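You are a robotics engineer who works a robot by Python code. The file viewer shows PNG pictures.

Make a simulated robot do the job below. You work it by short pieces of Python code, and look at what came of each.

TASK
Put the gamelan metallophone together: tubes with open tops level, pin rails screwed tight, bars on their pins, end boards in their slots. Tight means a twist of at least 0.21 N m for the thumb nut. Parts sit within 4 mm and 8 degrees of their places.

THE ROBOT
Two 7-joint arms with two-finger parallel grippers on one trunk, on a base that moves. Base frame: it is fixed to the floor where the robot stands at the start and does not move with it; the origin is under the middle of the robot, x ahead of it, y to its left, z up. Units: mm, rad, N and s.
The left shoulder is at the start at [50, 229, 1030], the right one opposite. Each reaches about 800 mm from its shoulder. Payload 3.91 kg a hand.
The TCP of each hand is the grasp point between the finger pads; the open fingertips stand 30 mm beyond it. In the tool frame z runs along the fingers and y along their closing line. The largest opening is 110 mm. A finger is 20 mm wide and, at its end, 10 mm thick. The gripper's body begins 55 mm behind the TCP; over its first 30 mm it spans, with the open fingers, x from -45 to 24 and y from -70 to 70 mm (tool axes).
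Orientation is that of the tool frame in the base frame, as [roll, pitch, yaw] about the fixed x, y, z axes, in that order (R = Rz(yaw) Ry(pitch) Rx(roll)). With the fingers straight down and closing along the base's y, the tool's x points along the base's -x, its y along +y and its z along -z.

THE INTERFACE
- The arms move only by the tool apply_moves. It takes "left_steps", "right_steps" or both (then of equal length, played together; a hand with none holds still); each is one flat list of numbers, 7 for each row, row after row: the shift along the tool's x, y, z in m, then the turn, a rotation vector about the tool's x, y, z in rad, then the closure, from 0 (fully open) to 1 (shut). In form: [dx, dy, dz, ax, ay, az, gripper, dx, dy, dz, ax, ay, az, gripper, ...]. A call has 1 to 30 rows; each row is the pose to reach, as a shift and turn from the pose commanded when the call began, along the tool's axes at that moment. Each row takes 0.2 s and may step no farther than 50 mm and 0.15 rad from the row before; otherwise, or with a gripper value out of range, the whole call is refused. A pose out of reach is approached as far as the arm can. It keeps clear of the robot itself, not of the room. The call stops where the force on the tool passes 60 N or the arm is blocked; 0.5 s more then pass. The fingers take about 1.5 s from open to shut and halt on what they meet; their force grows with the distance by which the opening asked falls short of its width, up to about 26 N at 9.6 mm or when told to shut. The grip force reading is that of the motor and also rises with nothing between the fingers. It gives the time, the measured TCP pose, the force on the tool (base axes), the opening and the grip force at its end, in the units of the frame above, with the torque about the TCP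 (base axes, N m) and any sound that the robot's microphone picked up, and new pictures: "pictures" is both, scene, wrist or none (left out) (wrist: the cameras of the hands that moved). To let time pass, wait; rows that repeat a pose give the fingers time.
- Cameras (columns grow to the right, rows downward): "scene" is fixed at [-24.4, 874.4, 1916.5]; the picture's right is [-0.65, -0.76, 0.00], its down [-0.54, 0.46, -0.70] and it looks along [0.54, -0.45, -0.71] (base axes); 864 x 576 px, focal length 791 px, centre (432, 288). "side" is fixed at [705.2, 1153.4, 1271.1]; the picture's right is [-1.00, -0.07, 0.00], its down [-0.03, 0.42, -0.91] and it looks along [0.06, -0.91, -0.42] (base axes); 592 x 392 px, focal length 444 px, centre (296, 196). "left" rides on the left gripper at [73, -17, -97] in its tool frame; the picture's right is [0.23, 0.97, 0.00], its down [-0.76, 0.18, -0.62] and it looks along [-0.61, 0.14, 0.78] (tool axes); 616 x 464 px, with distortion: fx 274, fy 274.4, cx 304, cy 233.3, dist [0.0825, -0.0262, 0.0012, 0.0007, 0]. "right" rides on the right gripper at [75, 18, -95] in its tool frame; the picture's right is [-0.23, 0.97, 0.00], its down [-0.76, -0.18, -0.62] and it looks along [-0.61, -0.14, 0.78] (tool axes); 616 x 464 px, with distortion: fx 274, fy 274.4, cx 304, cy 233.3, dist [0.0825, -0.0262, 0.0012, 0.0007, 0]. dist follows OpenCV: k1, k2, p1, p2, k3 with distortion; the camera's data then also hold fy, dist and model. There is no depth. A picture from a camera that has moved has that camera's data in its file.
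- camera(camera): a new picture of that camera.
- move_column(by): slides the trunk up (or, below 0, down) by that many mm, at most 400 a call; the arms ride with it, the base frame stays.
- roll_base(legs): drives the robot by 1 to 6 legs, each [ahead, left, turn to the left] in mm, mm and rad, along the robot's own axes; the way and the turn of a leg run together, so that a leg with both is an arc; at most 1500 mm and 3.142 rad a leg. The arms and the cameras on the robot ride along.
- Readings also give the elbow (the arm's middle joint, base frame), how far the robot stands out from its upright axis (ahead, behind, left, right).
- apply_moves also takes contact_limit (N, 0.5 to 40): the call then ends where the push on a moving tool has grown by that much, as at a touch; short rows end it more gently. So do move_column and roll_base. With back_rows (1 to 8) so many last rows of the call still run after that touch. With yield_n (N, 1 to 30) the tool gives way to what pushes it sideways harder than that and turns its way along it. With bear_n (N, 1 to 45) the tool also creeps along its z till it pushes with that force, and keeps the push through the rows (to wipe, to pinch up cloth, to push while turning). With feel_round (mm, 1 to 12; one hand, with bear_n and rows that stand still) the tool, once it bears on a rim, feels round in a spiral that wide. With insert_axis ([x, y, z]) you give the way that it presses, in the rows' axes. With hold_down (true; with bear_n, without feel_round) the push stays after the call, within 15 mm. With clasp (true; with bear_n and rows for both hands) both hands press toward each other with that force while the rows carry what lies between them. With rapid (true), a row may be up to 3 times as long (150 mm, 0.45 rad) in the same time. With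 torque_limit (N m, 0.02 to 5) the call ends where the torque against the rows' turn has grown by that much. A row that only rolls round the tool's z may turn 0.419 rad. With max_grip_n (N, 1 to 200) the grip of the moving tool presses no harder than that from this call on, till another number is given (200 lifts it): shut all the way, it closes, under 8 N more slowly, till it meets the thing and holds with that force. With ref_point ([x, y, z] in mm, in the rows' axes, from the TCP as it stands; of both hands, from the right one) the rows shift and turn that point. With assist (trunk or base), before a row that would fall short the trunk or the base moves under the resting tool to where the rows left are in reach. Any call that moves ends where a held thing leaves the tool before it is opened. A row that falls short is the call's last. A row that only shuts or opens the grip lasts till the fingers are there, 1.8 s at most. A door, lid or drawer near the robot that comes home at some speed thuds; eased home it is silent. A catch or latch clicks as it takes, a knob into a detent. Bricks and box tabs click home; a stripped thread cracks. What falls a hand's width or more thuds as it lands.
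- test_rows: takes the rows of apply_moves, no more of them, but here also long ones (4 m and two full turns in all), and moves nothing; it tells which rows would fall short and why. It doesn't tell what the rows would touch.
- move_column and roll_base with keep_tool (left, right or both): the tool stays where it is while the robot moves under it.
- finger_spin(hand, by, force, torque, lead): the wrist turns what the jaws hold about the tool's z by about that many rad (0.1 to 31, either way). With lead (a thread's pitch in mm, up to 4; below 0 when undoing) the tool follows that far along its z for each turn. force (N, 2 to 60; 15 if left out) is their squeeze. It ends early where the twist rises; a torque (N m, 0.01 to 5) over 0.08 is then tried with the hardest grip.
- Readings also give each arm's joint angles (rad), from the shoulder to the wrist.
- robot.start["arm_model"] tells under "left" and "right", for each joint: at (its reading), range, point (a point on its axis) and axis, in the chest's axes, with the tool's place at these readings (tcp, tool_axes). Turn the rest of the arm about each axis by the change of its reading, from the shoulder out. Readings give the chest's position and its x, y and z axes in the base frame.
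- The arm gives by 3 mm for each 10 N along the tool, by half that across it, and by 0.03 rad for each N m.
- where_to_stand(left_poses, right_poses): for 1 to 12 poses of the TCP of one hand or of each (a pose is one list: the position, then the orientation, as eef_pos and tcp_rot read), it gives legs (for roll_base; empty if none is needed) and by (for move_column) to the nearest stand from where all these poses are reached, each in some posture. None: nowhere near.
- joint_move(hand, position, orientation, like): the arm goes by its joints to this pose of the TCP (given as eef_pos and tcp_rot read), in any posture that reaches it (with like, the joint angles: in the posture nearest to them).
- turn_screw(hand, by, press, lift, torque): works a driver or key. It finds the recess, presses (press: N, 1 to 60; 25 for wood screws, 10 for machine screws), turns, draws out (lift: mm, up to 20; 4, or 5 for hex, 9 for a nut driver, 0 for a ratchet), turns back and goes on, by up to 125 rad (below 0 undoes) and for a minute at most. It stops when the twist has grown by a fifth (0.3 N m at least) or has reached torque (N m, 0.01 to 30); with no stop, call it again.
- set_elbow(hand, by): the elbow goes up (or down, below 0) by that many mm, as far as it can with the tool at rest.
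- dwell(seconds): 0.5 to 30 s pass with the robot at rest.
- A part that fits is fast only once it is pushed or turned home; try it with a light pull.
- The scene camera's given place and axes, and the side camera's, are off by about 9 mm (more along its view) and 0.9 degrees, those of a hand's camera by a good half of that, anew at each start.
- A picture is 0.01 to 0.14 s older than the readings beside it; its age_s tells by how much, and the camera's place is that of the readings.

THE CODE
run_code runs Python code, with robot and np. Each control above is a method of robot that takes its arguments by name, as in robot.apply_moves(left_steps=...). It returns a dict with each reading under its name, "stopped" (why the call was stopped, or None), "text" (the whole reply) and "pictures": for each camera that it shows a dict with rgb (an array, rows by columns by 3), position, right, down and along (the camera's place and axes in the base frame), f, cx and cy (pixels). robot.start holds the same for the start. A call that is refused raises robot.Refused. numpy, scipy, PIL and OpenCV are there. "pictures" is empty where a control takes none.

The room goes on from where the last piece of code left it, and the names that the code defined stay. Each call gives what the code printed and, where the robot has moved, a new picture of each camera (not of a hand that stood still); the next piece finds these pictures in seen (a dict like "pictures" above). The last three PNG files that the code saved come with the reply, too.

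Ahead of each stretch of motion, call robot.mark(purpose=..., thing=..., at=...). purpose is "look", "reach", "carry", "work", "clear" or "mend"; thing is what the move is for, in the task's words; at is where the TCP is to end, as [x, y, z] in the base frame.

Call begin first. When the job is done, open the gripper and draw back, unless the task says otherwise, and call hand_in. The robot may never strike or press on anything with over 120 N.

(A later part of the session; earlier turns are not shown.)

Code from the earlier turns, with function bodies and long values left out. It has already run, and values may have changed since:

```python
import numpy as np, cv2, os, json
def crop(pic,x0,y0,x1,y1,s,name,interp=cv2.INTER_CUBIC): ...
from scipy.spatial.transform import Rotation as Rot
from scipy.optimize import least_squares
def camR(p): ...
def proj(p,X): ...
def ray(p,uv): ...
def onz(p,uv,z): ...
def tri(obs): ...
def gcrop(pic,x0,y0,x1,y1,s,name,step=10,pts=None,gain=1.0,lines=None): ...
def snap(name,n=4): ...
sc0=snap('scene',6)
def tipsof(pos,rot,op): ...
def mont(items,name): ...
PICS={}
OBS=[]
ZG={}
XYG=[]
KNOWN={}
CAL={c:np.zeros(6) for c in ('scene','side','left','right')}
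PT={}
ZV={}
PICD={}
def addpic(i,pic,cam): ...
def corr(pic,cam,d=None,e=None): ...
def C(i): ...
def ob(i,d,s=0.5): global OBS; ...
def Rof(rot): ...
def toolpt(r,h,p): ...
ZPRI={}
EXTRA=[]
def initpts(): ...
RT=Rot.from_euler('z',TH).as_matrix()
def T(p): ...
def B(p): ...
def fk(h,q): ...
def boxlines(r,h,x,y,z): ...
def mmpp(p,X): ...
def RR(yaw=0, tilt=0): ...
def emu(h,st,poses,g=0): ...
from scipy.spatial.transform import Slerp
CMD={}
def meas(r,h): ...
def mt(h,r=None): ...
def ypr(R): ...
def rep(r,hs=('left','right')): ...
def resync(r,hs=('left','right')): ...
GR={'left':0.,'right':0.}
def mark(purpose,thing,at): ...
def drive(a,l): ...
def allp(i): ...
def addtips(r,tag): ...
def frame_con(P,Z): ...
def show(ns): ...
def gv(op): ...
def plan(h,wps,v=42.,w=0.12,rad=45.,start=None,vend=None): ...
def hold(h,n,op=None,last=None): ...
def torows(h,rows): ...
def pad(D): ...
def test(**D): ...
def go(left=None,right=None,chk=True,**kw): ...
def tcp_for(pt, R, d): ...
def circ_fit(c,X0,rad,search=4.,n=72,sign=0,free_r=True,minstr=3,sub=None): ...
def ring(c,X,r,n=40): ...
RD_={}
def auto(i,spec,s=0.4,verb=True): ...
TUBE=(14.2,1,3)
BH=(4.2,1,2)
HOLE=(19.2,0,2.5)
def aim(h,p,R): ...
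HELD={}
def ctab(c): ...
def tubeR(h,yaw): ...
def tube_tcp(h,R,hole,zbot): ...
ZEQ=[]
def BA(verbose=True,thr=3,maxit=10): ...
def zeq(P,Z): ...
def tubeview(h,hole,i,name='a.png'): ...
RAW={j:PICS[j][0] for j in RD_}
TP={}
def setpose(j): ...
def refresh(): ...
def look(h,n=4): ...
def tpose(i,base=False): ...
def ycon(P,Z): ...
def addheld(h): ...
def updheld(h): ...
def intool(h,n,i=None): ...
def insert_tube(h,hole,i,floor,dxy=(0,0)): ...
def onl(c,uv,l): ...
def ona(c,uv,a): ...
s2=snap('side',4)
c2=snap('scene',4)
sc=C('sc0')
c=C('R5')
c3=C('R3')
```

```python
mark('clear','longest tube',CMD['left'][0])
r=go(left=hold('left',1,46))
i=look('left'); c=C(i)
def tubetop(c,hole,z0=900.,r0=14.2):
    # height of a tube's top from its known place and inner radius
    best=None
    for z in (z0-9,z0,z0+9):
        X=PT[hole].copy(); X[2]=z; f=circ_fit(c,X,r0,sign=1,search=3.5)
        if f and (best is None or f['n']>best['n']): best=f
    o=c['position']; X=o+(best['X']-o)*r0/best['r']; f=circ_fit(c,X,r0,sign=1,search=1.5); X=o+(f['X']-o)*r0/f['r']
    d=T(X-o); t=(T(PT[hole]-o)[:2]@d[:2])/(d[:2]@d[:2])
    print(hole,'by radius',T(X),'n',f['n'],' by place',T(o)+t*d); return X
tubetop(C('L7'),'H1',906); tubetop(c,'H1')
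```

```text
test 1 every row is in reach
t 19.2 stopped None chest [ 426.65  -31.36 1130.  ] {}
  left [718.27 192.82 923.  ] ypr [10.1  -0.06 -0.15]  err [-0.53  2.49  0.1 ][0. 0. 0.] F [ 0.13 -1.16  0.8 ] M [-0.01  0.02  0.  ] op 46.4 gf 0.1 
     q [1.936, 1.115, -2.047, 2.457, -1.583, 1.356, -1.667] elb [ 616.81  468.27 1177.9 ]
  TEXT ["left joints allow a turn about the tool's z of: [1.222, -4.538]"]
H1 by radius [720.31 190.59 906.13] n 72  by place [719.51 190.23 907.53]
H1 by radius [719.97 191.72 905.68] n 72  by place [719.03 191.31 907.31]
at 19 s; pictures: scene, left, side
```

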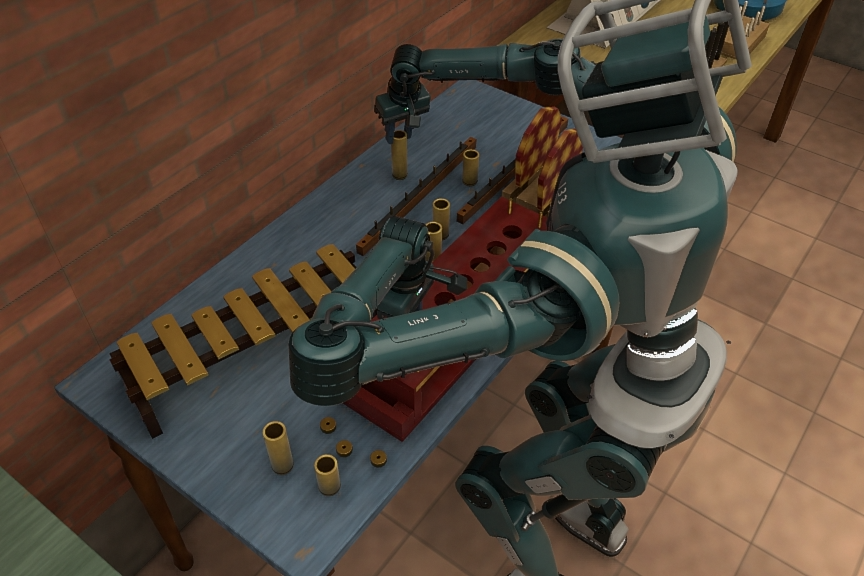

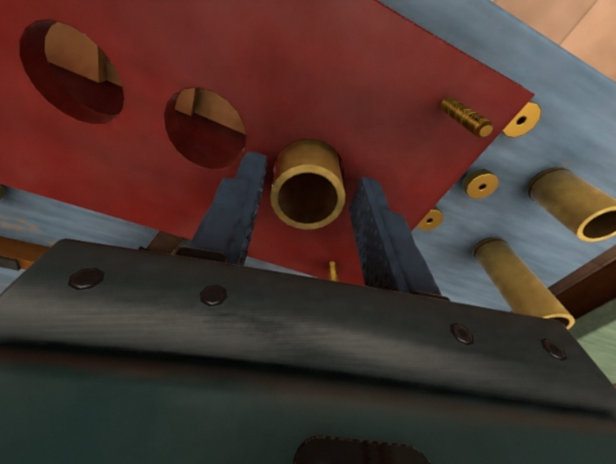

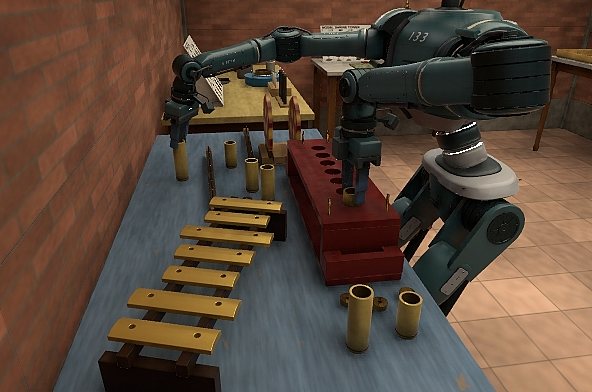

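```python
CMD['left']=(mt('left')[0]+[0,1.0,0],mt('left')[1])
def go(left=None,right=None,chk=True,**kw):
    D={h:v for h,v in(('left',left),('right',right)) if v}
    if chk and not test(**D): raise RuntimeError('not in reach')
    D=pad(D); N=len(list(D.values())[0]); err={h:mt(h)[0]-CMD[h][0] for h in D}
    for i0 in range(0,N,30):
        old=dict(CMD)
        r=robot.apply_moves(**{h+'_steps':torows(h,v[i0:i0+30]) for h,v in D.items()},**kw)
        for h,v in D.items():
            v=v[i0:i0+30]; e=v[-1]; CMD[h]=(e[0],e[1]); GR[h]=e[2]
            if r['stopped']:
                pm,Rm=mt(h,r); P=[old[h][0]]+[x[0] for x in v]; Rs=[old[h][1]]+[x[1] for x in v]; best=None
                for k in range(len(v)):
                    d=P[k+1]-P[k]; t=np.clip((pm-P[k])@d/max(d@d,1e-9),0,1); q=P[k]+t*d; Rq=Slerp([0,1],Rot.from_matrix(Rs[k:k+2]))(t)
                    cst=np.linalg.norm(q-pm)+100*(Rq*Rot.from_matrix(Rm).inv()).magnitude()
                    if best is None or cst<best[0]: best=(cst,q,Rq.as_matrix(),v[k][2])
                CMD[h]=best[1:3]; GR[h]=best[3]
        if any(k in kw for k in('bear_n','yield_n')): resync(r,list(D))
        if r['stopped']: break
    rep(r,list(D))
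    ex=[l for l in r['text'].split('\n') if not l.startswith(('left_','right_','time_s','trunk travel','robot x','stands out','chest ','stopped in'))]
    if ex: print('  TEXT',ex)
    return r
ZT=ZV['top']; ta=T(PT['Ta']); RA=RR(30); p0=CMD['left'][0]
pl=plan('left',[(p0+[0,0,75],None,50),((772,400,995),RA,64),(ta+[0,0,62],RA,64)],rad=[35,50])
R=tubeR('right',45); p=tube_tcp('right',R,'H2',ZT+12); p0=CMD['right'][0]
pr=plan('right',[(p0+[-20,5,150],None),(p+[25,-45,28],R),(p,R)],rad=[70,30])
mark('carry','second longest tube',tube_tcp('right',R,'H2',790))
r=go(left=pl,right=pr)
i=look('right'); ls=auto(i,{f'H{k}':HOLE for k in range(3,6)}); iL=look('left'); auto(iL,dict(Ta=TUBE,Tb=TUBE))
gcrop(C(i),0,0,616,330,2,'a.png',step=0,lines=ls,pts=allp(i),gain=1.2)
```

```text
test 18 every row is in reach
t 23.2 stopped None chest [ 426.14  -30.93 1128.2 ] {}
  left [776.93 454.14 927.6 ] ypr [29.81 -0.11  0.38]  err [-0.64 -1.14 -0.39][ 0.27  0.29 -0.19] F [ 0.51 -0.43 -0.5 ] M [-0.03  0.01  0.01] op 64.6 gf 0.1 
     q [1.915, 1.609, -1.943, 1.864, -1.595, 1.553, -2.365] elb [ 485.01  510.88 1122.9 ]
  right [ 719.88  133.09 1019.5 ] ypr [45.22 13.58 -0.02]  err [3.2  0.28 0.91][-0.13  0.09  0.21] F [-0.75 -0.13  0.3 ] M [-0.02  0.01 -0.01] op 34.5 gf 25.8 
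     q [1.84, -0.164, -1.52, 1.737, -1.522, 1.431, -2.005] elb [ 768.7  -189.07 1210.4 ]
  TEXT ["left joints allow a turn about the tool's z of: [0.524, -5.236]", "right joints allow a turn about the tool's z of: [5.061, -0.873]"]
  R9 H3 [2.   2.91] r 19.30 n 43
  R9 H4 failed None
  R9 H5 failed None
  L10 Ta [0.98 1.15] r 14.31 n 72
  L10 Tb failed 28
at 23 s; pictures: scene, right, left, side, a.png
```

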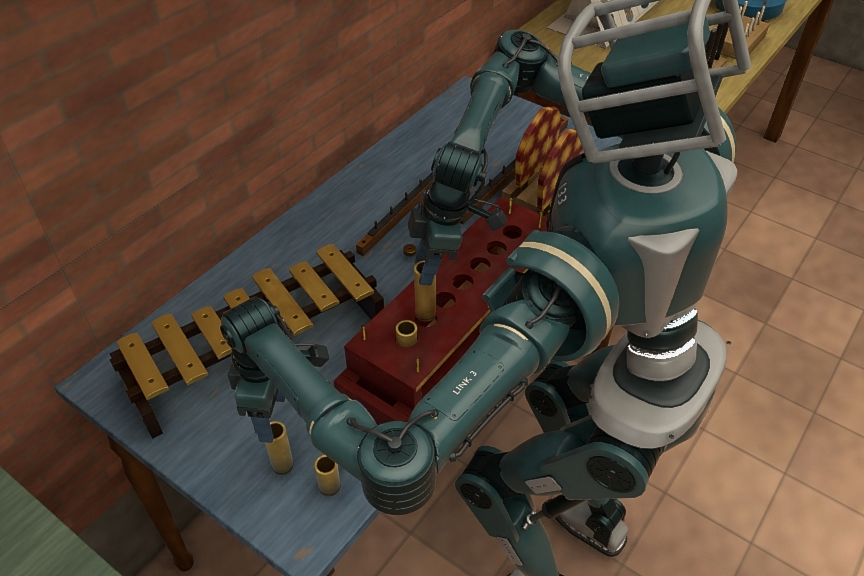

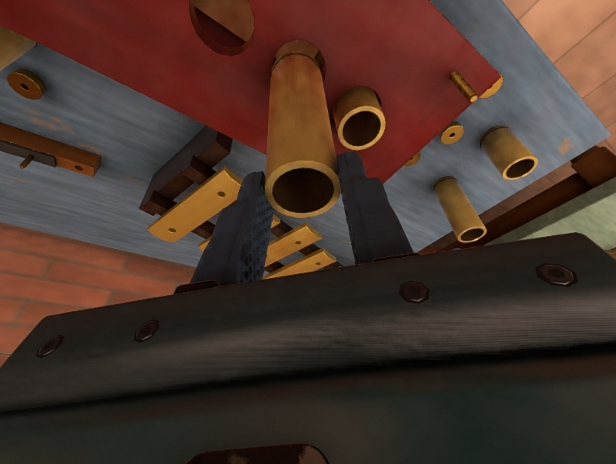

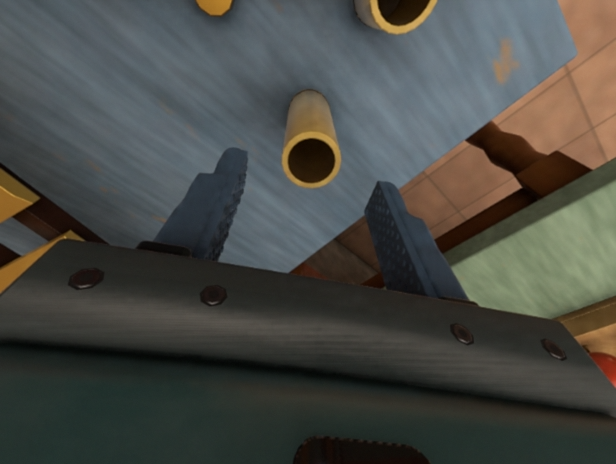

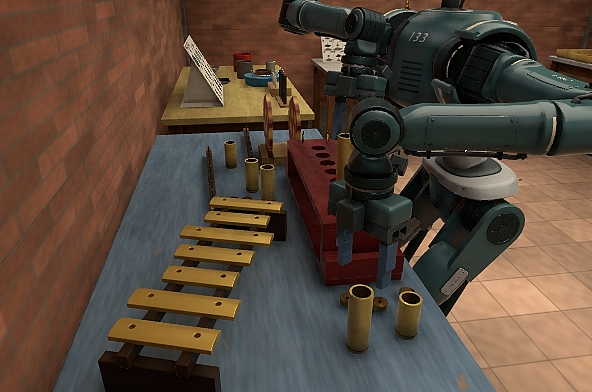

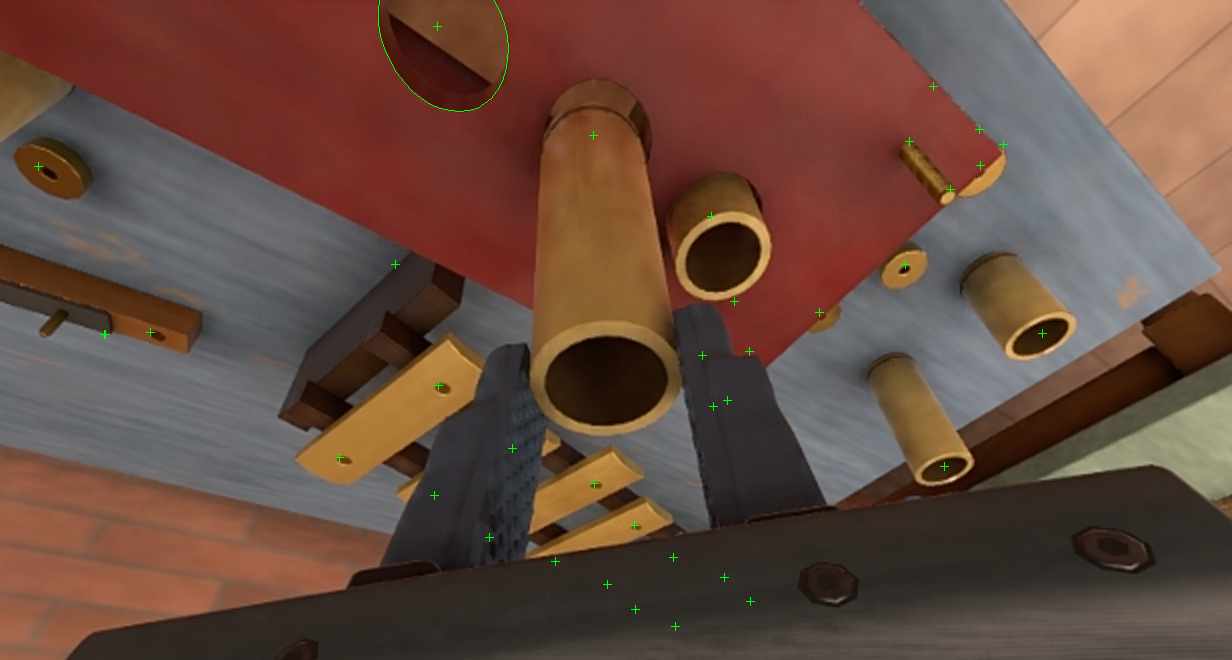

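```python
NUT=(13.6,0,2); 
def blob(i,uv,r=5,dark=True):
    im=PICS[i][0]['rgb'].astype(float).sum(2); u,v=uv
    for it in range(4):
        x0,y0=int(round(u))-r,int(round(v))-r; w=im[max(y0,0):y0+2*r+1,max(x0,0):x0+2*r+1]; w=-w if dark else w
        yy,xx=np.mgrid[max(y0,0):max(y0,0)+w.shape[0],max(x0,0):max(x0,0)+w.shape[1]]
        m=(xx-u)**2+(yy-v)**2<=r*r; hi=w[m].max(); lo=np.percentile(w[m],25); ww=np.clip((w-lo)/(hi-lo)-.25,0,.35)*m
        u,v=(ww*xx).sum()/ww.sum(),(ww*yy).sum()/ww.sum()
    return np.array([u,v])
def locfit(i,wide=3.,rw=.004):
    pic,h=PICS[i]; oo=[o for o in OBS if o[0]==i]; X=np.array([PT[o[1]] for o in oo]); U=np.array([o[2] for o in oo]); s=np.array([o[3] for o in oo])[:,None]
    f=lambda d:np.r_[((proj(corr(pic,h,e=d),X)-U)/s).ravel(),d[:3]/wide,d[3:]/rw]
    so=least_squares(f,np.zeros(6),loss='soft_l1',f_scale=2,x_scale=[1,1,1,.003,.003,.003]); PICD[i]=so.x
    p,R=tpose(i); print(i,'pose corr',p-T(TP[i][0]),np.degrees(Rot.from_matrix(RT@R@TP[i][1].T).as_rotvec()),'res',{o[1]:tuple(np.round(e,1).tolist()) for o,e in zip(oo,proj(C(i),X)-U)})
ob(i,dict(N4=blob(i,(24.5,87),7),RAl=blob(i,(79,168),6),B7n=blob(i,(221,194),6),B7f=blob(i,(172,230),5),N2=blob(i,(452,134.5),5),SLNt=blob(i,(473,99),5,False)),.5)
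auto(i,dict(Ta=(14.2,1,4),Tb=(14.2,1,4)))
locfit(i)
print(RD_[i]['right_eef_pos'],B(tpose(i)[0]),RAW[i]['position'],seen['right']['position'])
q=robot.test_rows(right_steps=[0,0,0,0,0,0,1]); print(q['text'])
for j in('R1','R3','R5','R9','R0'):
    rr=RD_[j]; p,R,_,_=fk('right',rr['right_joint angles']); A=np.array(rr['chest axes']).T; print(j,T(A@p+rr['chest position'])-mt('right',rr)[0])
for j in('L1','L2','L4','L6','L7','L10'):
    rr=RD_[j]; p,R,_,_=fk('left',rr['left_joint angles']); A=np.array(rr['chest axes']).T; print(j,T(A@p+rr['chest position'])-mt('left',rr)[0])
```

```text
R9 Ta [2.35 3.17] r 14.12 n 45
  R9 Tb [2.43 2.59] r 14.26 n 65
R9 pose corr [-2.27 -2.48  1.24] [-0.2  -0.   -0.02] res {'H3': (0.2, -0.0), 'N4': (0.0, -0.5), 'RAl': (-0.3, 1.1), 'B7n': (-0.2, 0.1), 'B7f': (0.1, -0.2), 'N2': (0.2, -0.2), 'SLNt': (-0.4, 0.1), 'Ta': (-0.0, -0.1), 'Tb': (0.2, -0.0)}
[669.0, 297.3, 1019.5] [ 667.63  295.09 1020.62] [ 603.5  225.7 1094.7] [ 603.5  225.7 1094.7]
every row is in reach
R1 [-0.05 -1.05  0.16]
R3 [ 0.31 -0.42  0.01]
R5 [-1.28  1.13  0.33]
R9 [-1.05 -0.34 -0.76]
R0 [ 0.45 -0.51 -0.15]
L1 [-1.83 -0.49  0.06]
L2 [-0.6   0.74  0.05]
L4 [-0.77  0.05  0.21]
L6 [ 0.07  0.35 -0.94]
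L7 [ 0.04  0.63 -0.77]
L10 [ 0.46 -0.5  -1.4 ]
at 23 s; pictures: scene, side
```

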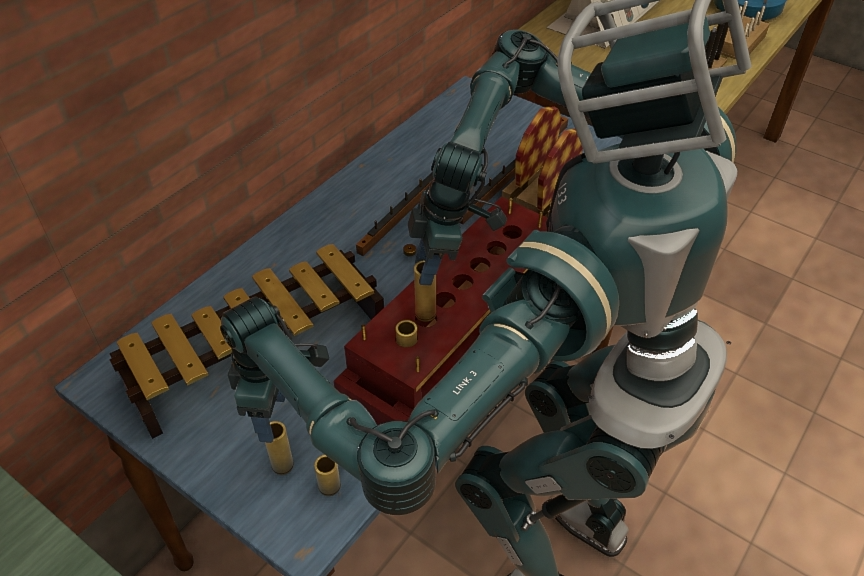

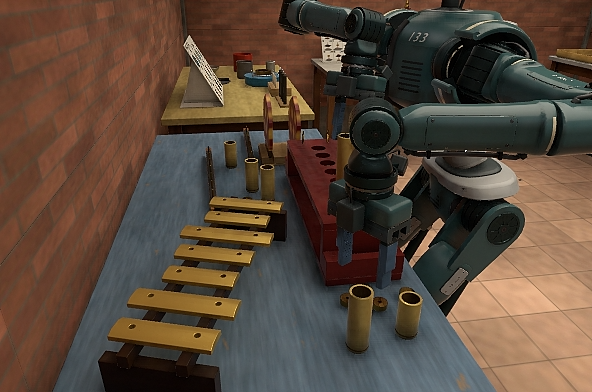

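```python
import inspect
PS=(1.2,1.2,1.2,.0025,.0025,.0025)
def BA(verbose=True,thr=3,maxit=10):
    initpts()
    names=sorted({o[1] for o in OBS if o[1] not in KNOWN})
    zs=sorted({ZG[n] for n in names if n in ZG})
    byp={i:[o for o in OBS if o[0]==i] for i in PICS}; byp={i:v for i,v in byp.items() if v}
    cams=list(CAL); wp=[i for i in byp if PICS[i][1] in('left','right') and not i.endswith('f')]
    x=np.r_[np.concatenate([CAL[c] for c in cams]),np.concatenate([PICD.get(i,np.zeros(6)) for i in wp]),[ZV.get(z,800.) for z in zs],np.concatenate([PT[n] for n in names])]
    a=24;b=a+6*len(wp);c_=b+len(zs); NI={n:c_+3*k for k,n in enumerate(names)}; WI={i:a+6*k for k,i in enumerate(wp)}
    def un(x):
        P={n:x[j:j+3] for n,j in NI.items()}; P.update(KNOWN)
        return {c:x[6*k:6*k+6] for k,c in enumerate(cams)},{i:x[j:j+6] for i,j in WI.items()},dict(zip(zs,x[b:c_])),P
    def other(x):
        cal,pd,Z,P=un(x); r=[[(P[n][2]-Z[ZG[n]])/.2 for n in names if n in ZG]]
        for m,n in XYG:
            if m in P and n in P: r.append((P[m][:2]-P[n][:2])/.2)
        r.append([(Z[g]-v)/s for g,(v,s) in ZPRI.items() if g in Z])
        for f in EXTRA: r.append(np.ravel(f(P,Z)))
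        return np.concatenate(r)
    for it in range(maxit):
        cal,pd,Z,P=un(x); Js=[];rs=[];big=[]
        for i,oo in byp.items():
            pic,cam=PICS[i]; X=np.array([P[o[1]] for o in oo]); s=np.array([o[3] for o in oo])[:,None]; d=cal[cam]+pd.get(i,0)
            q=corr(pic,cam,d); u0=proj(q,X); e=u0-np.array([o[2] for o in oo]); J=np.zeros((len(oo),2,len(x)))
            for k in range(6):
                dd=d.copy(); dd[k]+=1e-5; g=(proj(corr(pic,cam,dd),X)-u0)/1e-5
                J[:,:,6*cams.index(cam)+k]=g
                if i in WI: J[:,:,WI[i]+k]=g
            for k in range(3):
                XX=X.copy(); XX[:,k]+=1e-4; g=(proj(q,XX)-u0)/1e-4
                for m,o in enumerate(oo):
                    if o[1] in NI: J[m,:,NI[o[1]]+k]=g[m]
            Js.append((J/s[:,:,None]).reshape(-1,len(x))); rs.append((e/s).ravel())
            big+=[(i,o[1],ee) for o,ee in zip(oo,e) if np.linalg.norm(ee)/o[3]>thr]
        sg=np.concatenate([(9,9,14,.016,.016,.016) if c in('scene','side') else (5,5,6,.009,.009,.009) for c in cams]+[PS]*len(wp))
        J=np.zeros((b,len(x))); J[np.arange(b),np.arange(b)]=1/sg; Js.append(J); rs.append(x[:b]/sg)
        r0=other(x); J=np.zeros((len(r0),len(x)))
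        for k in range(b,len(x)):
            y=x.copy(); y[k]+=1e-4; J[:,k]=(other(y)-r0)/1e-4
        Js.append(J); rs.append(r0); J=np.vstack(Js); r=np.concatenate(rs)
        w=(1+(r/2.5)**2)**-.5 if it else np.ones(len(r)); A=J.T@(J*w[:,None]); A+=1e-9*np.eye(len(x))
        dx=np.linalg.solve(A,-J.T@(r*w)); x=x+dx
        if it>1 and np.abs(dx).max()<0.02: break
    cal,pd,Z,P=un(x); CAL.update(cal); PICD.update(pd); ZV.update(Z); PT.update({n:P[n] for n in names})
    sd=np.sqrt(np.diag(np.linalg.inv(A))); globals()['PSD']={n:sd[j:j+3] for n,j in NI.items()}
    for z in big: print('  big',*z)
    if verbose:
        print('rms',round(np.sqrt(np.mean(r**2)),2),it)
        for k,c in enumerate(cams): print(c,CAL[c][:3],np.degrees(CAL[c][3:]),'+-',sd[6*k:6*k+3],np.degrees(sd[6*k+3:6*k+6]))
        print({k:(round(float(ZV[k]),1),round(float(sd[b+j]),1)) for j,k in enumerate(zs)})
def zeq(P,Z): return [(P[a][2]-P[b][2])/1.2 for a,b in ZEQ if a in P and b in P]
EXTRA[:]=[frame_con,ycon,zeq]
ob('L7',dict(SLNt=blob('L7',(490.5,128.5),8,False)),.4)
# the placed tube's top as a landmark
PT['P1']=np.r_[PT['H1'][:2],906.]
for j in('L8','R9'): auto(j,dict(P1=(14.2,1,4.5)))
auto('L8',dict(H2=(19.4,0,3),H3=(19.4,0,3),N2=NUT,Tb=TUBE)); ob('L8',dict(SLNt=blob('L8',(485,129),8,False)),.4)
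refresh(); BA(); updheld('right')
for j in RD_: print(j,tpose(j)[0]-T(TP[j][0]),np.degrees(Rot.from_matrix(RT@tpose(j)[1]@TP[j][1].T).as_rotvec()))
show(['H1','H2','P1']); tubeview('right','H2',i)
gcrop(C(i),180,0,345,90,7,'b.png',gain=1.5)
```

```text
L8 P1 [0.59 0.7 ] r 14.16 n 72
  R9 P1 [-0.25 -0.91] r 14.24 n 72
  L8 H2 [1.02 1.28] r 19.37 n 59
  L8 H3 [1.06 1.15] r 19.44 n 71
  L8 N2 [0.87 0.56] r 13.51 n 52
  L8 Tb [0.94 0.25] r 14.07 n 40
rms 0.44 3
scene [ -2.2    6.03 -11.69] [ 1.12 -0.23  0.16] +- [1.74 1.55 1.29] [0.07 0.07 0.05]
side [-3.41 -0.3  -8.29] [0.63 0.09 0.31] +- [0.92 0.84 1.07] [0.05 0.06 0.06]
left [-1.38  4.18  2.92] [0.66 0.3  0.38] +- [0.34 0.39 0.45] [0.12 0.1  0.08]
right [ 0.14  8.78 10.21] [0.05 0.11 0.23] +- [0.37 0.45 0.52] [0.15 0.12 0.1 ]
{'bar': (860.9, 0.5), 'nut': (774.8, 0.6), 'rail': (785.0, 0.9), 'slot': (817.9, 1.0), 'stud': (914.9, 0.6), 'table': (764.6, 1.1), 'top': (879.1, 0.5)}
held right [ 0.97  0.01 17.43] [-23.75   0.02 -97.14]
L2 [-0.23 -0.01  0.41] [ 0.01 -0.   -0.01]
R3 [-0.15  0.07  0.17] [-0.03  0.    0.01]
L4 [-0.92  0.45  0.85] [ 0.08  0.   -0.03]
R5 [-0.61 -0.03 -0.04] [-0.    0.02 -0.03]
L6 [-0.81  0.02 -0.21] [-0.05  0.01 -0.01]
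L0 [ 0.02 -0.26  0.45] [-0.07 -0.03  0.05]
R0 [ 0.18 -0.21 -0.13] [-0.02 -0.01  0.  ]
L1 [-0.98 -0.01  0.57] [-0.03  0.04  0.02]
R1 [-0.05  0.38  1.08] [ 0.08 -0.   -0.01]
L7 [-0.81 -0.15 -0.2 ] [-0.01  0.03  0.01]
L8 [-1.1  -1.03  0.4 ] [ 0.03  0.04 -0.03]
R9 [-2.26 -1.94  1.38] [-0.09 -0.01 -0.01]
L10 [-0.67 -0.68 -0.47] [-0.03  0.02  0.  ]
H1 [719.04 191.31 879.16] | H2 [718.87 135.48 879.15] | P1 [719.18 190.91 905.47] | 
foot - hole [ 1.14 -2.23 13.91] top-hole [  1.31  -1.63 124.46]
at 23 s; pictures: a.png, b.png
```

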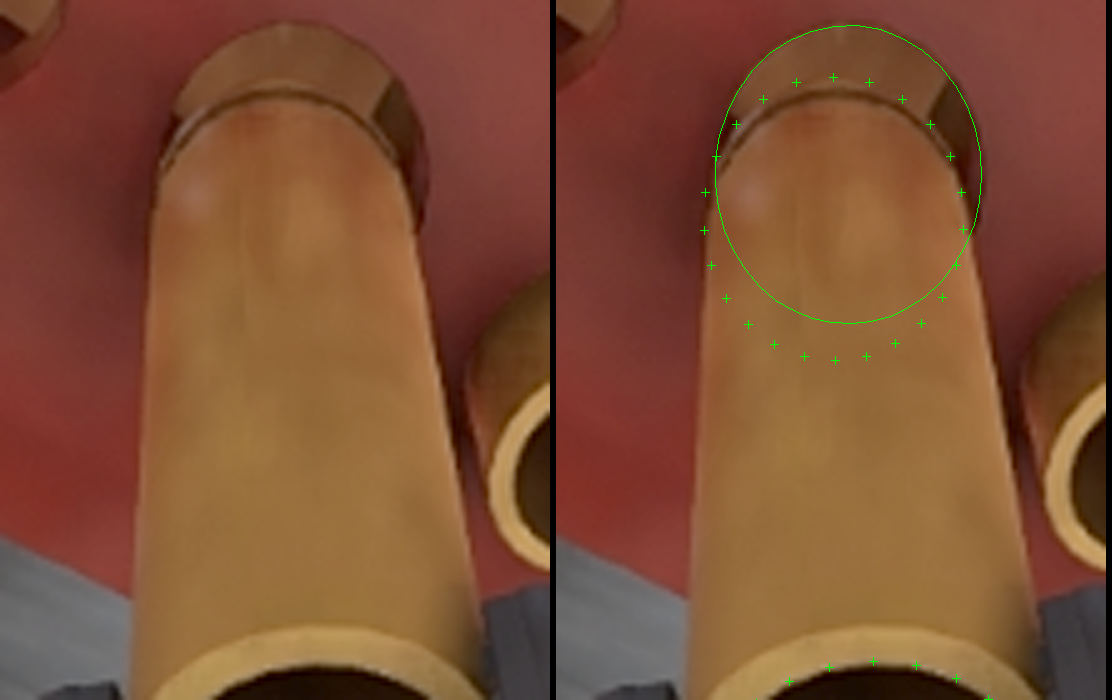

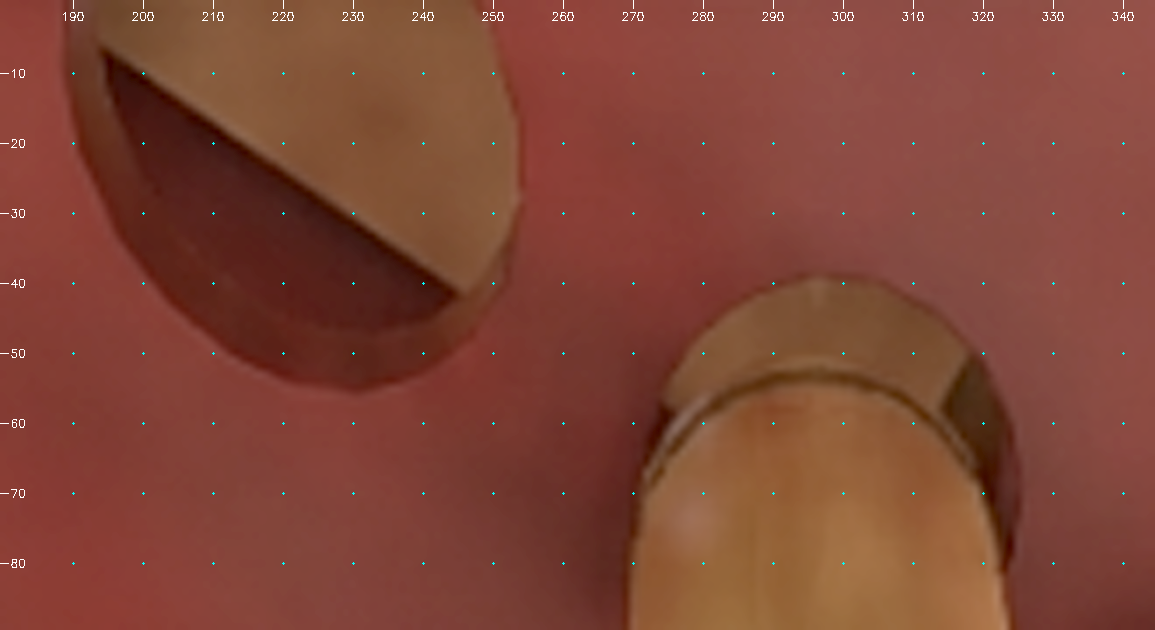

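```python
c=C(i)
for uv in [(314,58),(318.5,50),(200,10.5),(240,38)]: print(uv,T(onz(c,uv,788)),T(onz(c,uv,797)),T(onz(c,uv,805)))
def insert_tube(h,hole,i,floor,dxy=(0,0),unc=3):
    H=HELD[h]; p,R=tpose(i); top=p+R@H['c']; ax=R@H['u']; bot=top-ax*H['L']; hx=T(PT[hole])
    dR=Rot.from_rotvec(np.cross(ax,[0,0,1.])).as_matrix()
    pn=np.r_[hx[:2]+dxy,bot[2]+H['L']]-dR@R@H['c']; pc,Rc=CMD[h]; pc=pc+(pn-p); Rc=dR@Rc; bias=p-mt(h)[0]
    zt=ZV['top']; zs=[(bot[2]+zt+3)/2,zt+3,zt+1,zt-1,zt-3,zt-8]+list(np.linspace(zt-8,floor+unc+2,4)[1:])+list(np.arange(floor+unc,floor-unc-2.1,-1.5))
    rows=[(pc+[0,0,z-bot[2]],Rc,GR[h]) for z in zs]
    r=go(**{h:rows},contact_limit=4)
    p2,R2=mt(h); p2=p2+bias; print('foot z now',(p2+R2@H['c'])[2]-H['L'],'top',p2+R2@H['c']); return r
r=insert_tube('right','H2',i,792,unc=5)
```

```text
(314, 58) [729.69 164.2  788.  ] [727.31 161.85 797.  ] [725.2  159.77 805.  ]
(318.5, 50) [721.85 164.16 788.  ] [719.7  161.81 797.  ] [717.79 159.73 805.  ]
(200, 10.5) [752.7   60.07 788.  ] [749.65  60.76 797.  ] [746.95  61.37 805.  ]
(240, 38) [752.83  96.32 788.  ] [749.78  95.95 797.  ] [747.07  95.62 805.  ]
test 18 every row is in reach
t 28.5 stopped stopped in row 12 (right hand): the force on the tool changed by as much as was asked; the commanded pose now lies on the row's line, as far along as the tool got chest [ 426.11  -31.02 1128.2 ] {}
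  right [718.03 134.36 923.5 ] ypr [45.28 13.69  0.44]  err [2.68 0.02 0.  ][-0.04  0.42  0.38] F [0.  0.  1.2] M [ 0.01 -0.02  0.01] op 34.5 gf 26.1 
     q [1.695, -0.192, -1.721, 1.765, -1.707, 1.281, -1.934] elb [ 775.23 -179.43 1163.7 ]
  TEXT ["right joints allow a turn about the tool's z of: [5.236, -1.047]"]
foot z now 797.0709335956542 top [718.25 135.3  907.62]
at 28 s; pictures: scene, right, side
```

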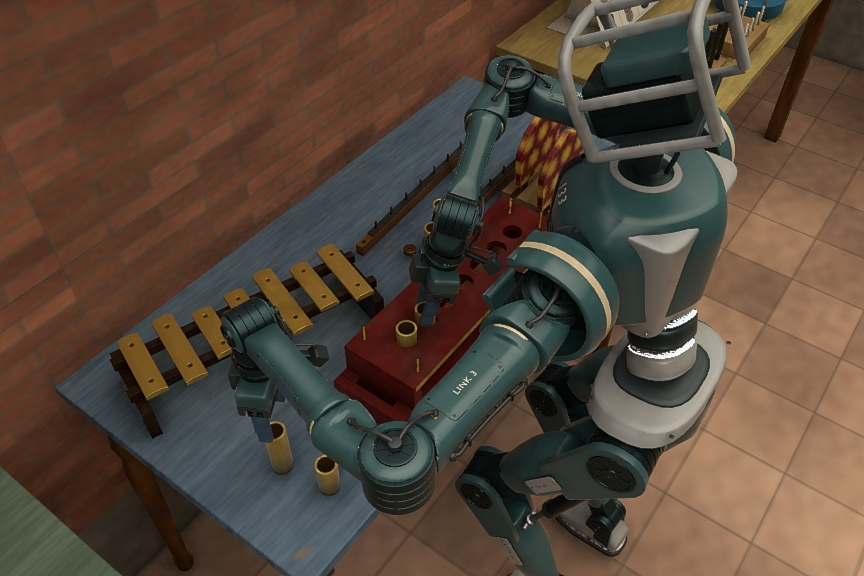

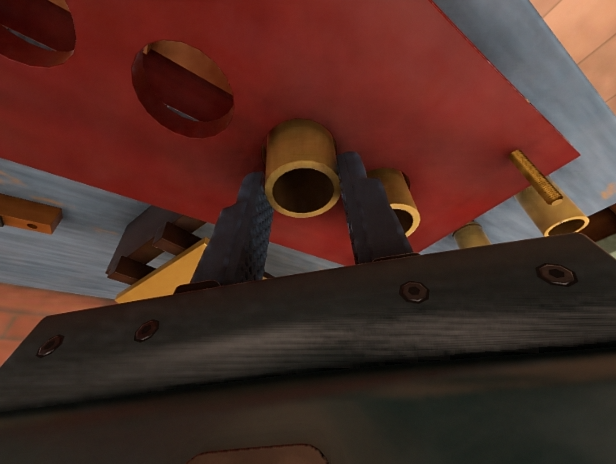

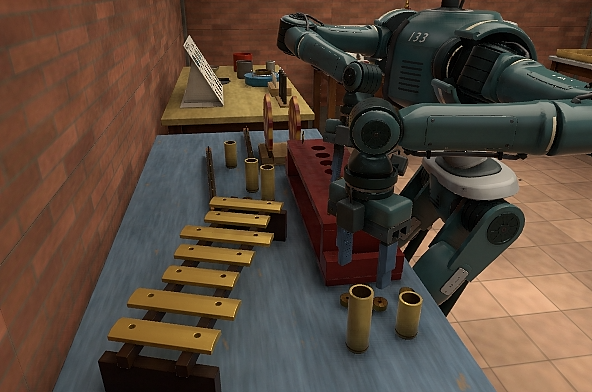

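```python
def rel(h,i,p,R):
    pm,Rm=tpose(i); pc,Rc=CMD[h]
    return pc+(np.array(p,float)-pm), R@Rm.T@Rc
def grab_tube(h,n,i,R,d=13):
    f=circ_fit(C(i),PT[n],14.2,sign=1,search=4); X=T(f['X']); print(n,'seen',X-T(PT[n]),f['r'],f['n'])
    p,Rc=rel(h,i,tcp_for(X,R,d),R); pl=plan(h,[(p,Rc,52)],v=25); return pl+hold(h,4,0,pl[-1])
def leave(h,wps,op=46,up=65,**kw):
    o=hold(h,3,op); return o+plan(h,[(CMD[h][0]+[0,0,up],None,op+2)]+wps,start=o[-1],**kw)
td=T(PT['Td']); RDn=RR(0)
pr=leave('right',[(td+[-15,15,120],RDn,62),(td+[0,0,62],RDn,64)],rad=[30,40])
pl=grab_tube('left','Ta',iL,RA)
mark('reach','third tube (left hand), fourth tube (right hand)',tcp_for(T(PT['Ta']),RA,13))
r=go(left=pl,right=pr)
intool('left','Ta'); iR=look('right'); auto(iR,dict(Td=TUBE,Te=TUBE,N4=NUT,RAl=(4.1,1,3),RBl=(4.1,1,3)))
```

```text
Ta seen [0.03 0.03 0.  ] 14.217657999461167 72
test 15 every row is in reach
t 32.3 stopped None chest [ 426.21  -31.05 1128.2 ] {}
  left [777.7  456.53 879.5 ] ypr [30.04  0.29  0.03]  err [-0.61 -1.32 -0.59][ 0.4   0.1  -0.11] F [0.04 0.61 0.  ] M [-0.   -0.01 -0.02] op 34.8 gf 26.2 
     q [1.813, 1.597, -2.002, 1.843, -1.632, 1.388, -2.37] elb [ 485.97  509.32 1126.1 ]
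  right [864.45 -81.84 918.8 ] ypr [ 0.13 -0.29  0.09]  err [ 1.75 -0.6  -0.85][0.09 0.29 0.13] F [-0.04 -0.61 -0.5 ] M [-0.01 -0.03 -0.03] op 63.5 gf 0.0 
     q [1.642, 0.408, -1.723, 1.723, -1.517, 1.44, -1.836] elb [ 768.05 -365.9  1146.6 ]
  TEXT ["left joints allow a turn about the tool's z of: [0.524, -5.236]", "right joints allow a turn about the tool's z of: [4.887, -1.047]"]
left Ta shift [-0.01  1.94  0.  ] r 14.42 tool [-0.38  0.29 12.98] [-0.  0. -1.] L 101.78841616093587
  R12 Td [-0.13 -0.42] r 14.23 n 72
  R12 Te failed 23
  R12 N4 [-0.17 -0.41] r 13.73 n 33
  R12 RAl [-0.34 -0.56] r 4.19 n 71
  R12 RBl [-0.2   0.07] r 4.16 n 72
at 32 s; pictures: scene, right, left, side
```

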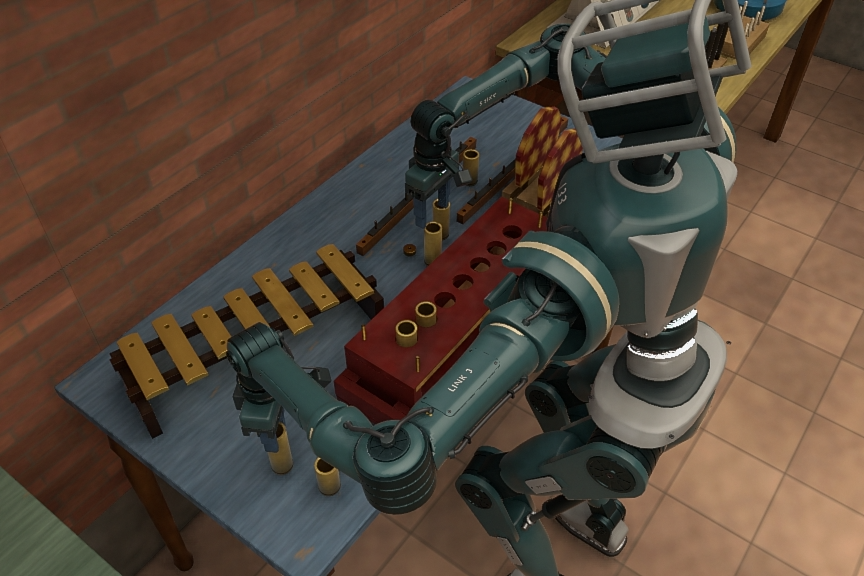

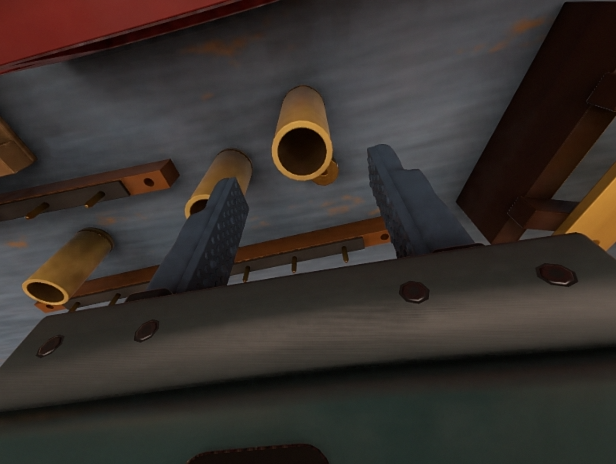

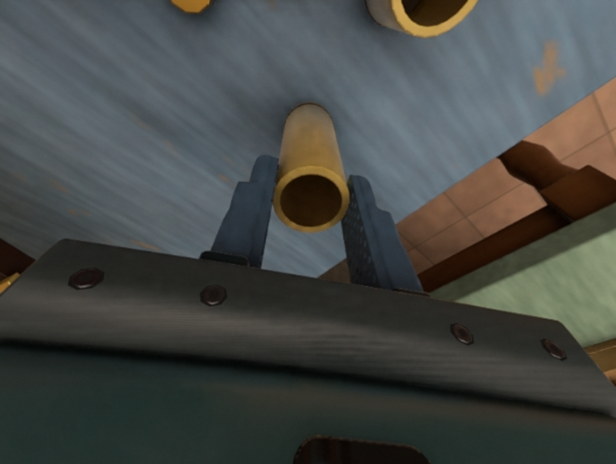

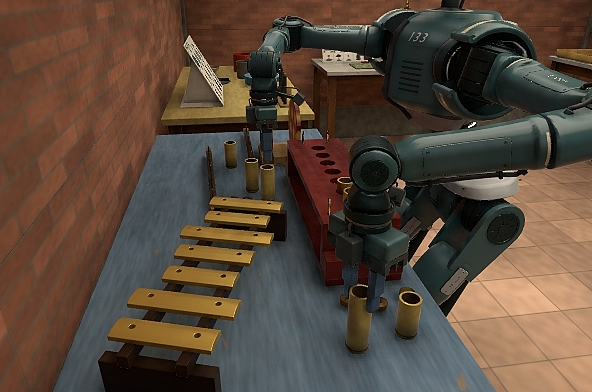

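```python
def intool(h,n,i=None):
    i=i or look(h); c=C(i); f=circ_fit(c,PT[n],14.2,sign=1,search=4); r0=14.25 if h=='left' else 14.22
    p,R=tpose(i); X=T(c['position']+(f['X']-c['position'])*r0/f['r'])
    HELD[h]=dict(n=n,c=R.T@(X-p),u=R.T@np.array([0,0,1.]),L=PT[n][2]-ZV['table'],img=i)
    print(h,n,'shift',X-T(PT[n]),'r',round(f['r'],2),'tool',HELD[h]['c'],HELD[h]['u'],'L',HELD[h]['L'])
intool('left','Ta',HELD['left']['img'])
ZT=ZV['top']; R=tubeR('left',10); p=tube_tcp('left',R,'H3',ZT+12); p0=CMD['left'][0]
pl=plan('left',[(p0+[-5,-15,172],None),(p+[0,10,48],R),(p,R)],rad=[80,25])
pr=grab_tube('right','Td',iR,RDn)
mark('carry','third tube',tube_tcp('left',R,'H3',805))
r=go(left=pl,right=pr)
intool('right','Td')
PT['P2']=np.r_[PT['H2'][:2],905.6]; ZG['P1']=ZG['P2']='ptop'; ZV['ptop']=905.5
HOLE=(19.4,0,3.5); PL=(14.2,1,4)
i=look('left'); ls=auto(i,dict(H4=HOLE,H5=HOLE,H6=HOLE,P1=PL,P2=PL,N4=NUT,RAl=(4.1,1,3),B7n=BH))
BA(False); show(['P1','P2']); print(tpose(i)[0]-T(TP[i][0])); tubeview('left','H3',i)
```

```text
left Ta shift [-0.61  1.34  1.3 ] r 14.42 tool [ 0.43  0.07 11.68] [-0.  0. -1.] L 101.78841616093587
Td seen [-0.13 -0.42  0.  ] 14.23382136673569 72
test 15 every row is in reach
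t 35.6 stopped None chest [ 427.06  -30.94 1129.5 ] {}
  left [ 717.64   76.97 1001.8 ] ypr [ 9.87 -0.    0.15]  err [-1.44 -2.67 -2.81][ 0.1   0.3  -0.13] F [-0.41 -0.42  0.3 ] M [0.04 0.01 0.  ] op 34.8 gf 26.2 
     q [1.988, 0.661, -1.737, 2.327, -1.265, 1.424, -1.358] elb [ 710.46  373.83 1232.3 ]
  right [862.65 -82.03 870.7 ] ypr [-0.27  0.17 -0.26]  err [ 2.04 -0.11 -0.33][-0.16  0.17 -0.12] F [ 1.   -0.14 -0.1 ] M [0.   0.02 0.  ] op 34.6 gf 25.3 
     q [1.58, 0.393, -1.801, 1.714, -1.6, 1.347, -1.81] elb [ 770.25 -355.01 1125.4 ]
  TEXT ["left joints allow a turn about the tool's z of: [1.745, -5.061]", "right joints allow a turn about the tool's z of: [4.712, -1.047]"]
right Td shift [ 0.38 -0.48  0.25] r 14.25 tool [-0.34 -0.05 13.02] [-0. -0. -1.] L 93.01754399185631
  L14 H4 [ 0.1  -0.06] r 19.38 n 62
  L14 H5 [-0.11  0.24] r 19.48 n 65
  L14 H6 [-0.01  0.34] r 19.40 n 35
  L14 P1 [ 0.22 -0.04] r 14.12 n 72
  L14 P2 [-0.66  1.63] r 14.11 n 68
  L14 N4 failed 24
  L14 RAl [ 1.04 -0.25] r 3.87 n 46
  L14 B7n [-0.15 -0.1 ] r 3.91 n 41
P1 [719.19 190.88 905.48] | P2 [718.15 137.2  905.48] | 
[-0.03 -0.03  0.21]
foot - hole [-1.7  -2.23  9.62] top-hole [ -1.15  -2.47 111.41]
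at 36 s; pictures: scene, right, left, side, a.png
```

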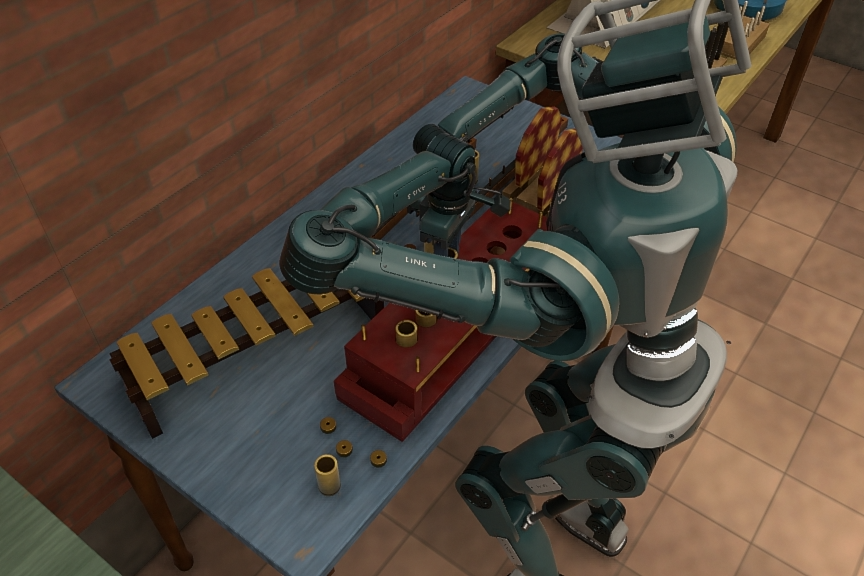

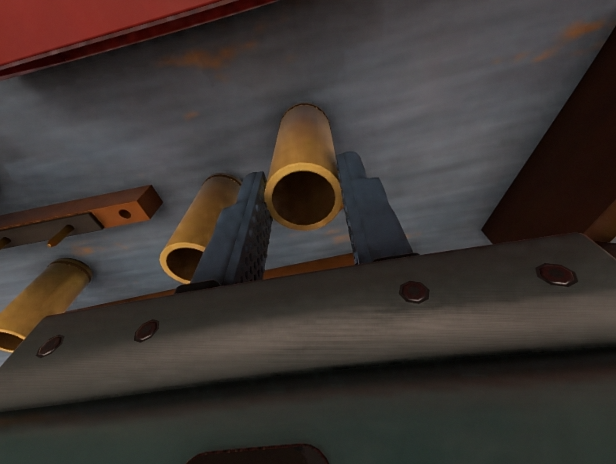

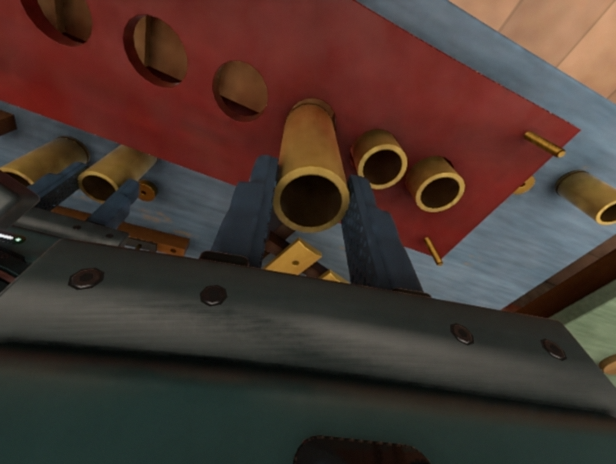

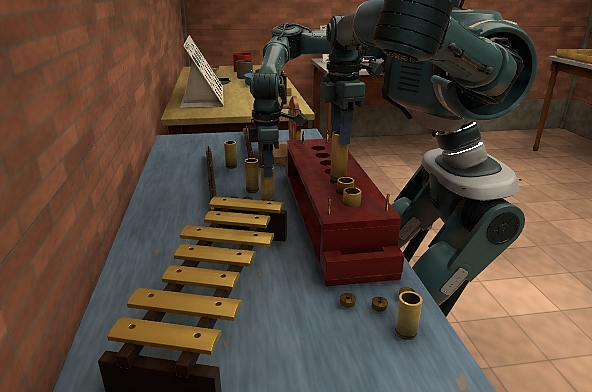

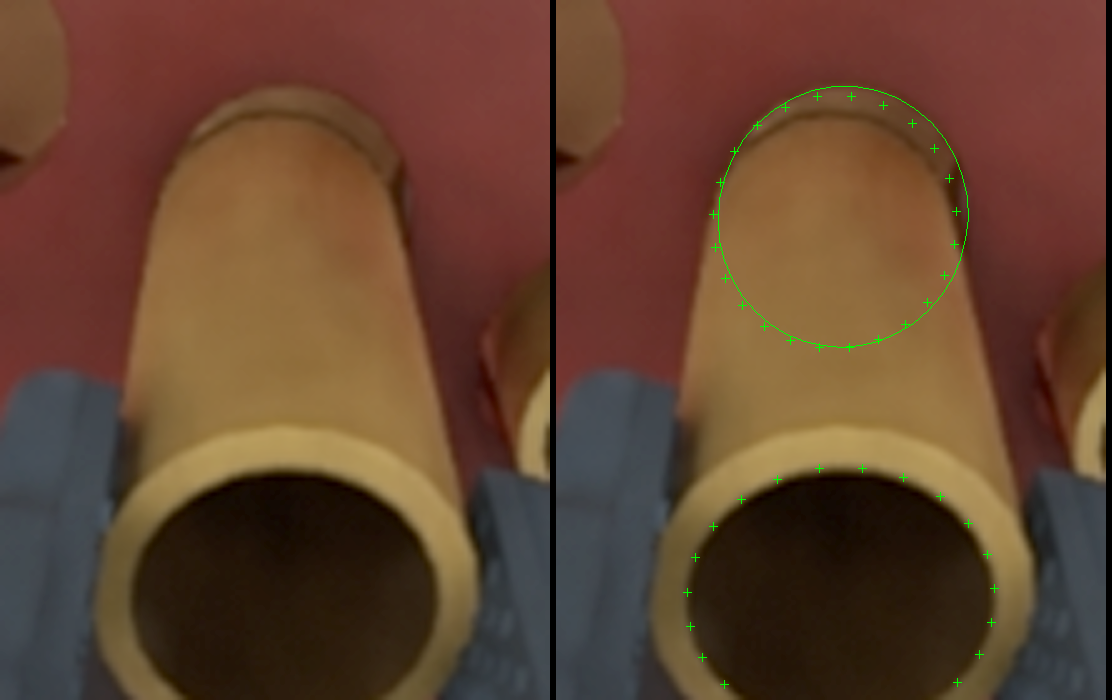

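```python
r=insert_tube('left','H3',i,805.5-1.5,dxy=(-.6,0),unc=2.5)
```

```text
test 14 every row is in reach
t 40.9 stopped stopped in row 14 (left hand): the force on the tool changed by as much as was asked; the commanded pose now lies on the row's line, as far along as the tool got chest [ 426.96  -30.92 1129.7 ] {}
  left [718.69  80.52 918.1 ] ypr [9.87 0.11 0.15]  err [-0.86 -1.61  0.  ][ 0.25  0.49 -0.13] F [0.04 0.61 1.3 ] M [-0.   -0.01  0.03] op 34.8 gf 26.2 
     q [1.817, 0.641, -1.904, 2.353, -1.56, 1.307, -1.295] elb [ 731.62  370.3  1185.8 ]
  TEXT ["left joints allow a turn about the tool's z of: [1.571, -4.189]"]
foot z now 805.0262190314722 top [718.63  80.66 906.81]
at 41 s; pictures: scene, left, side
```

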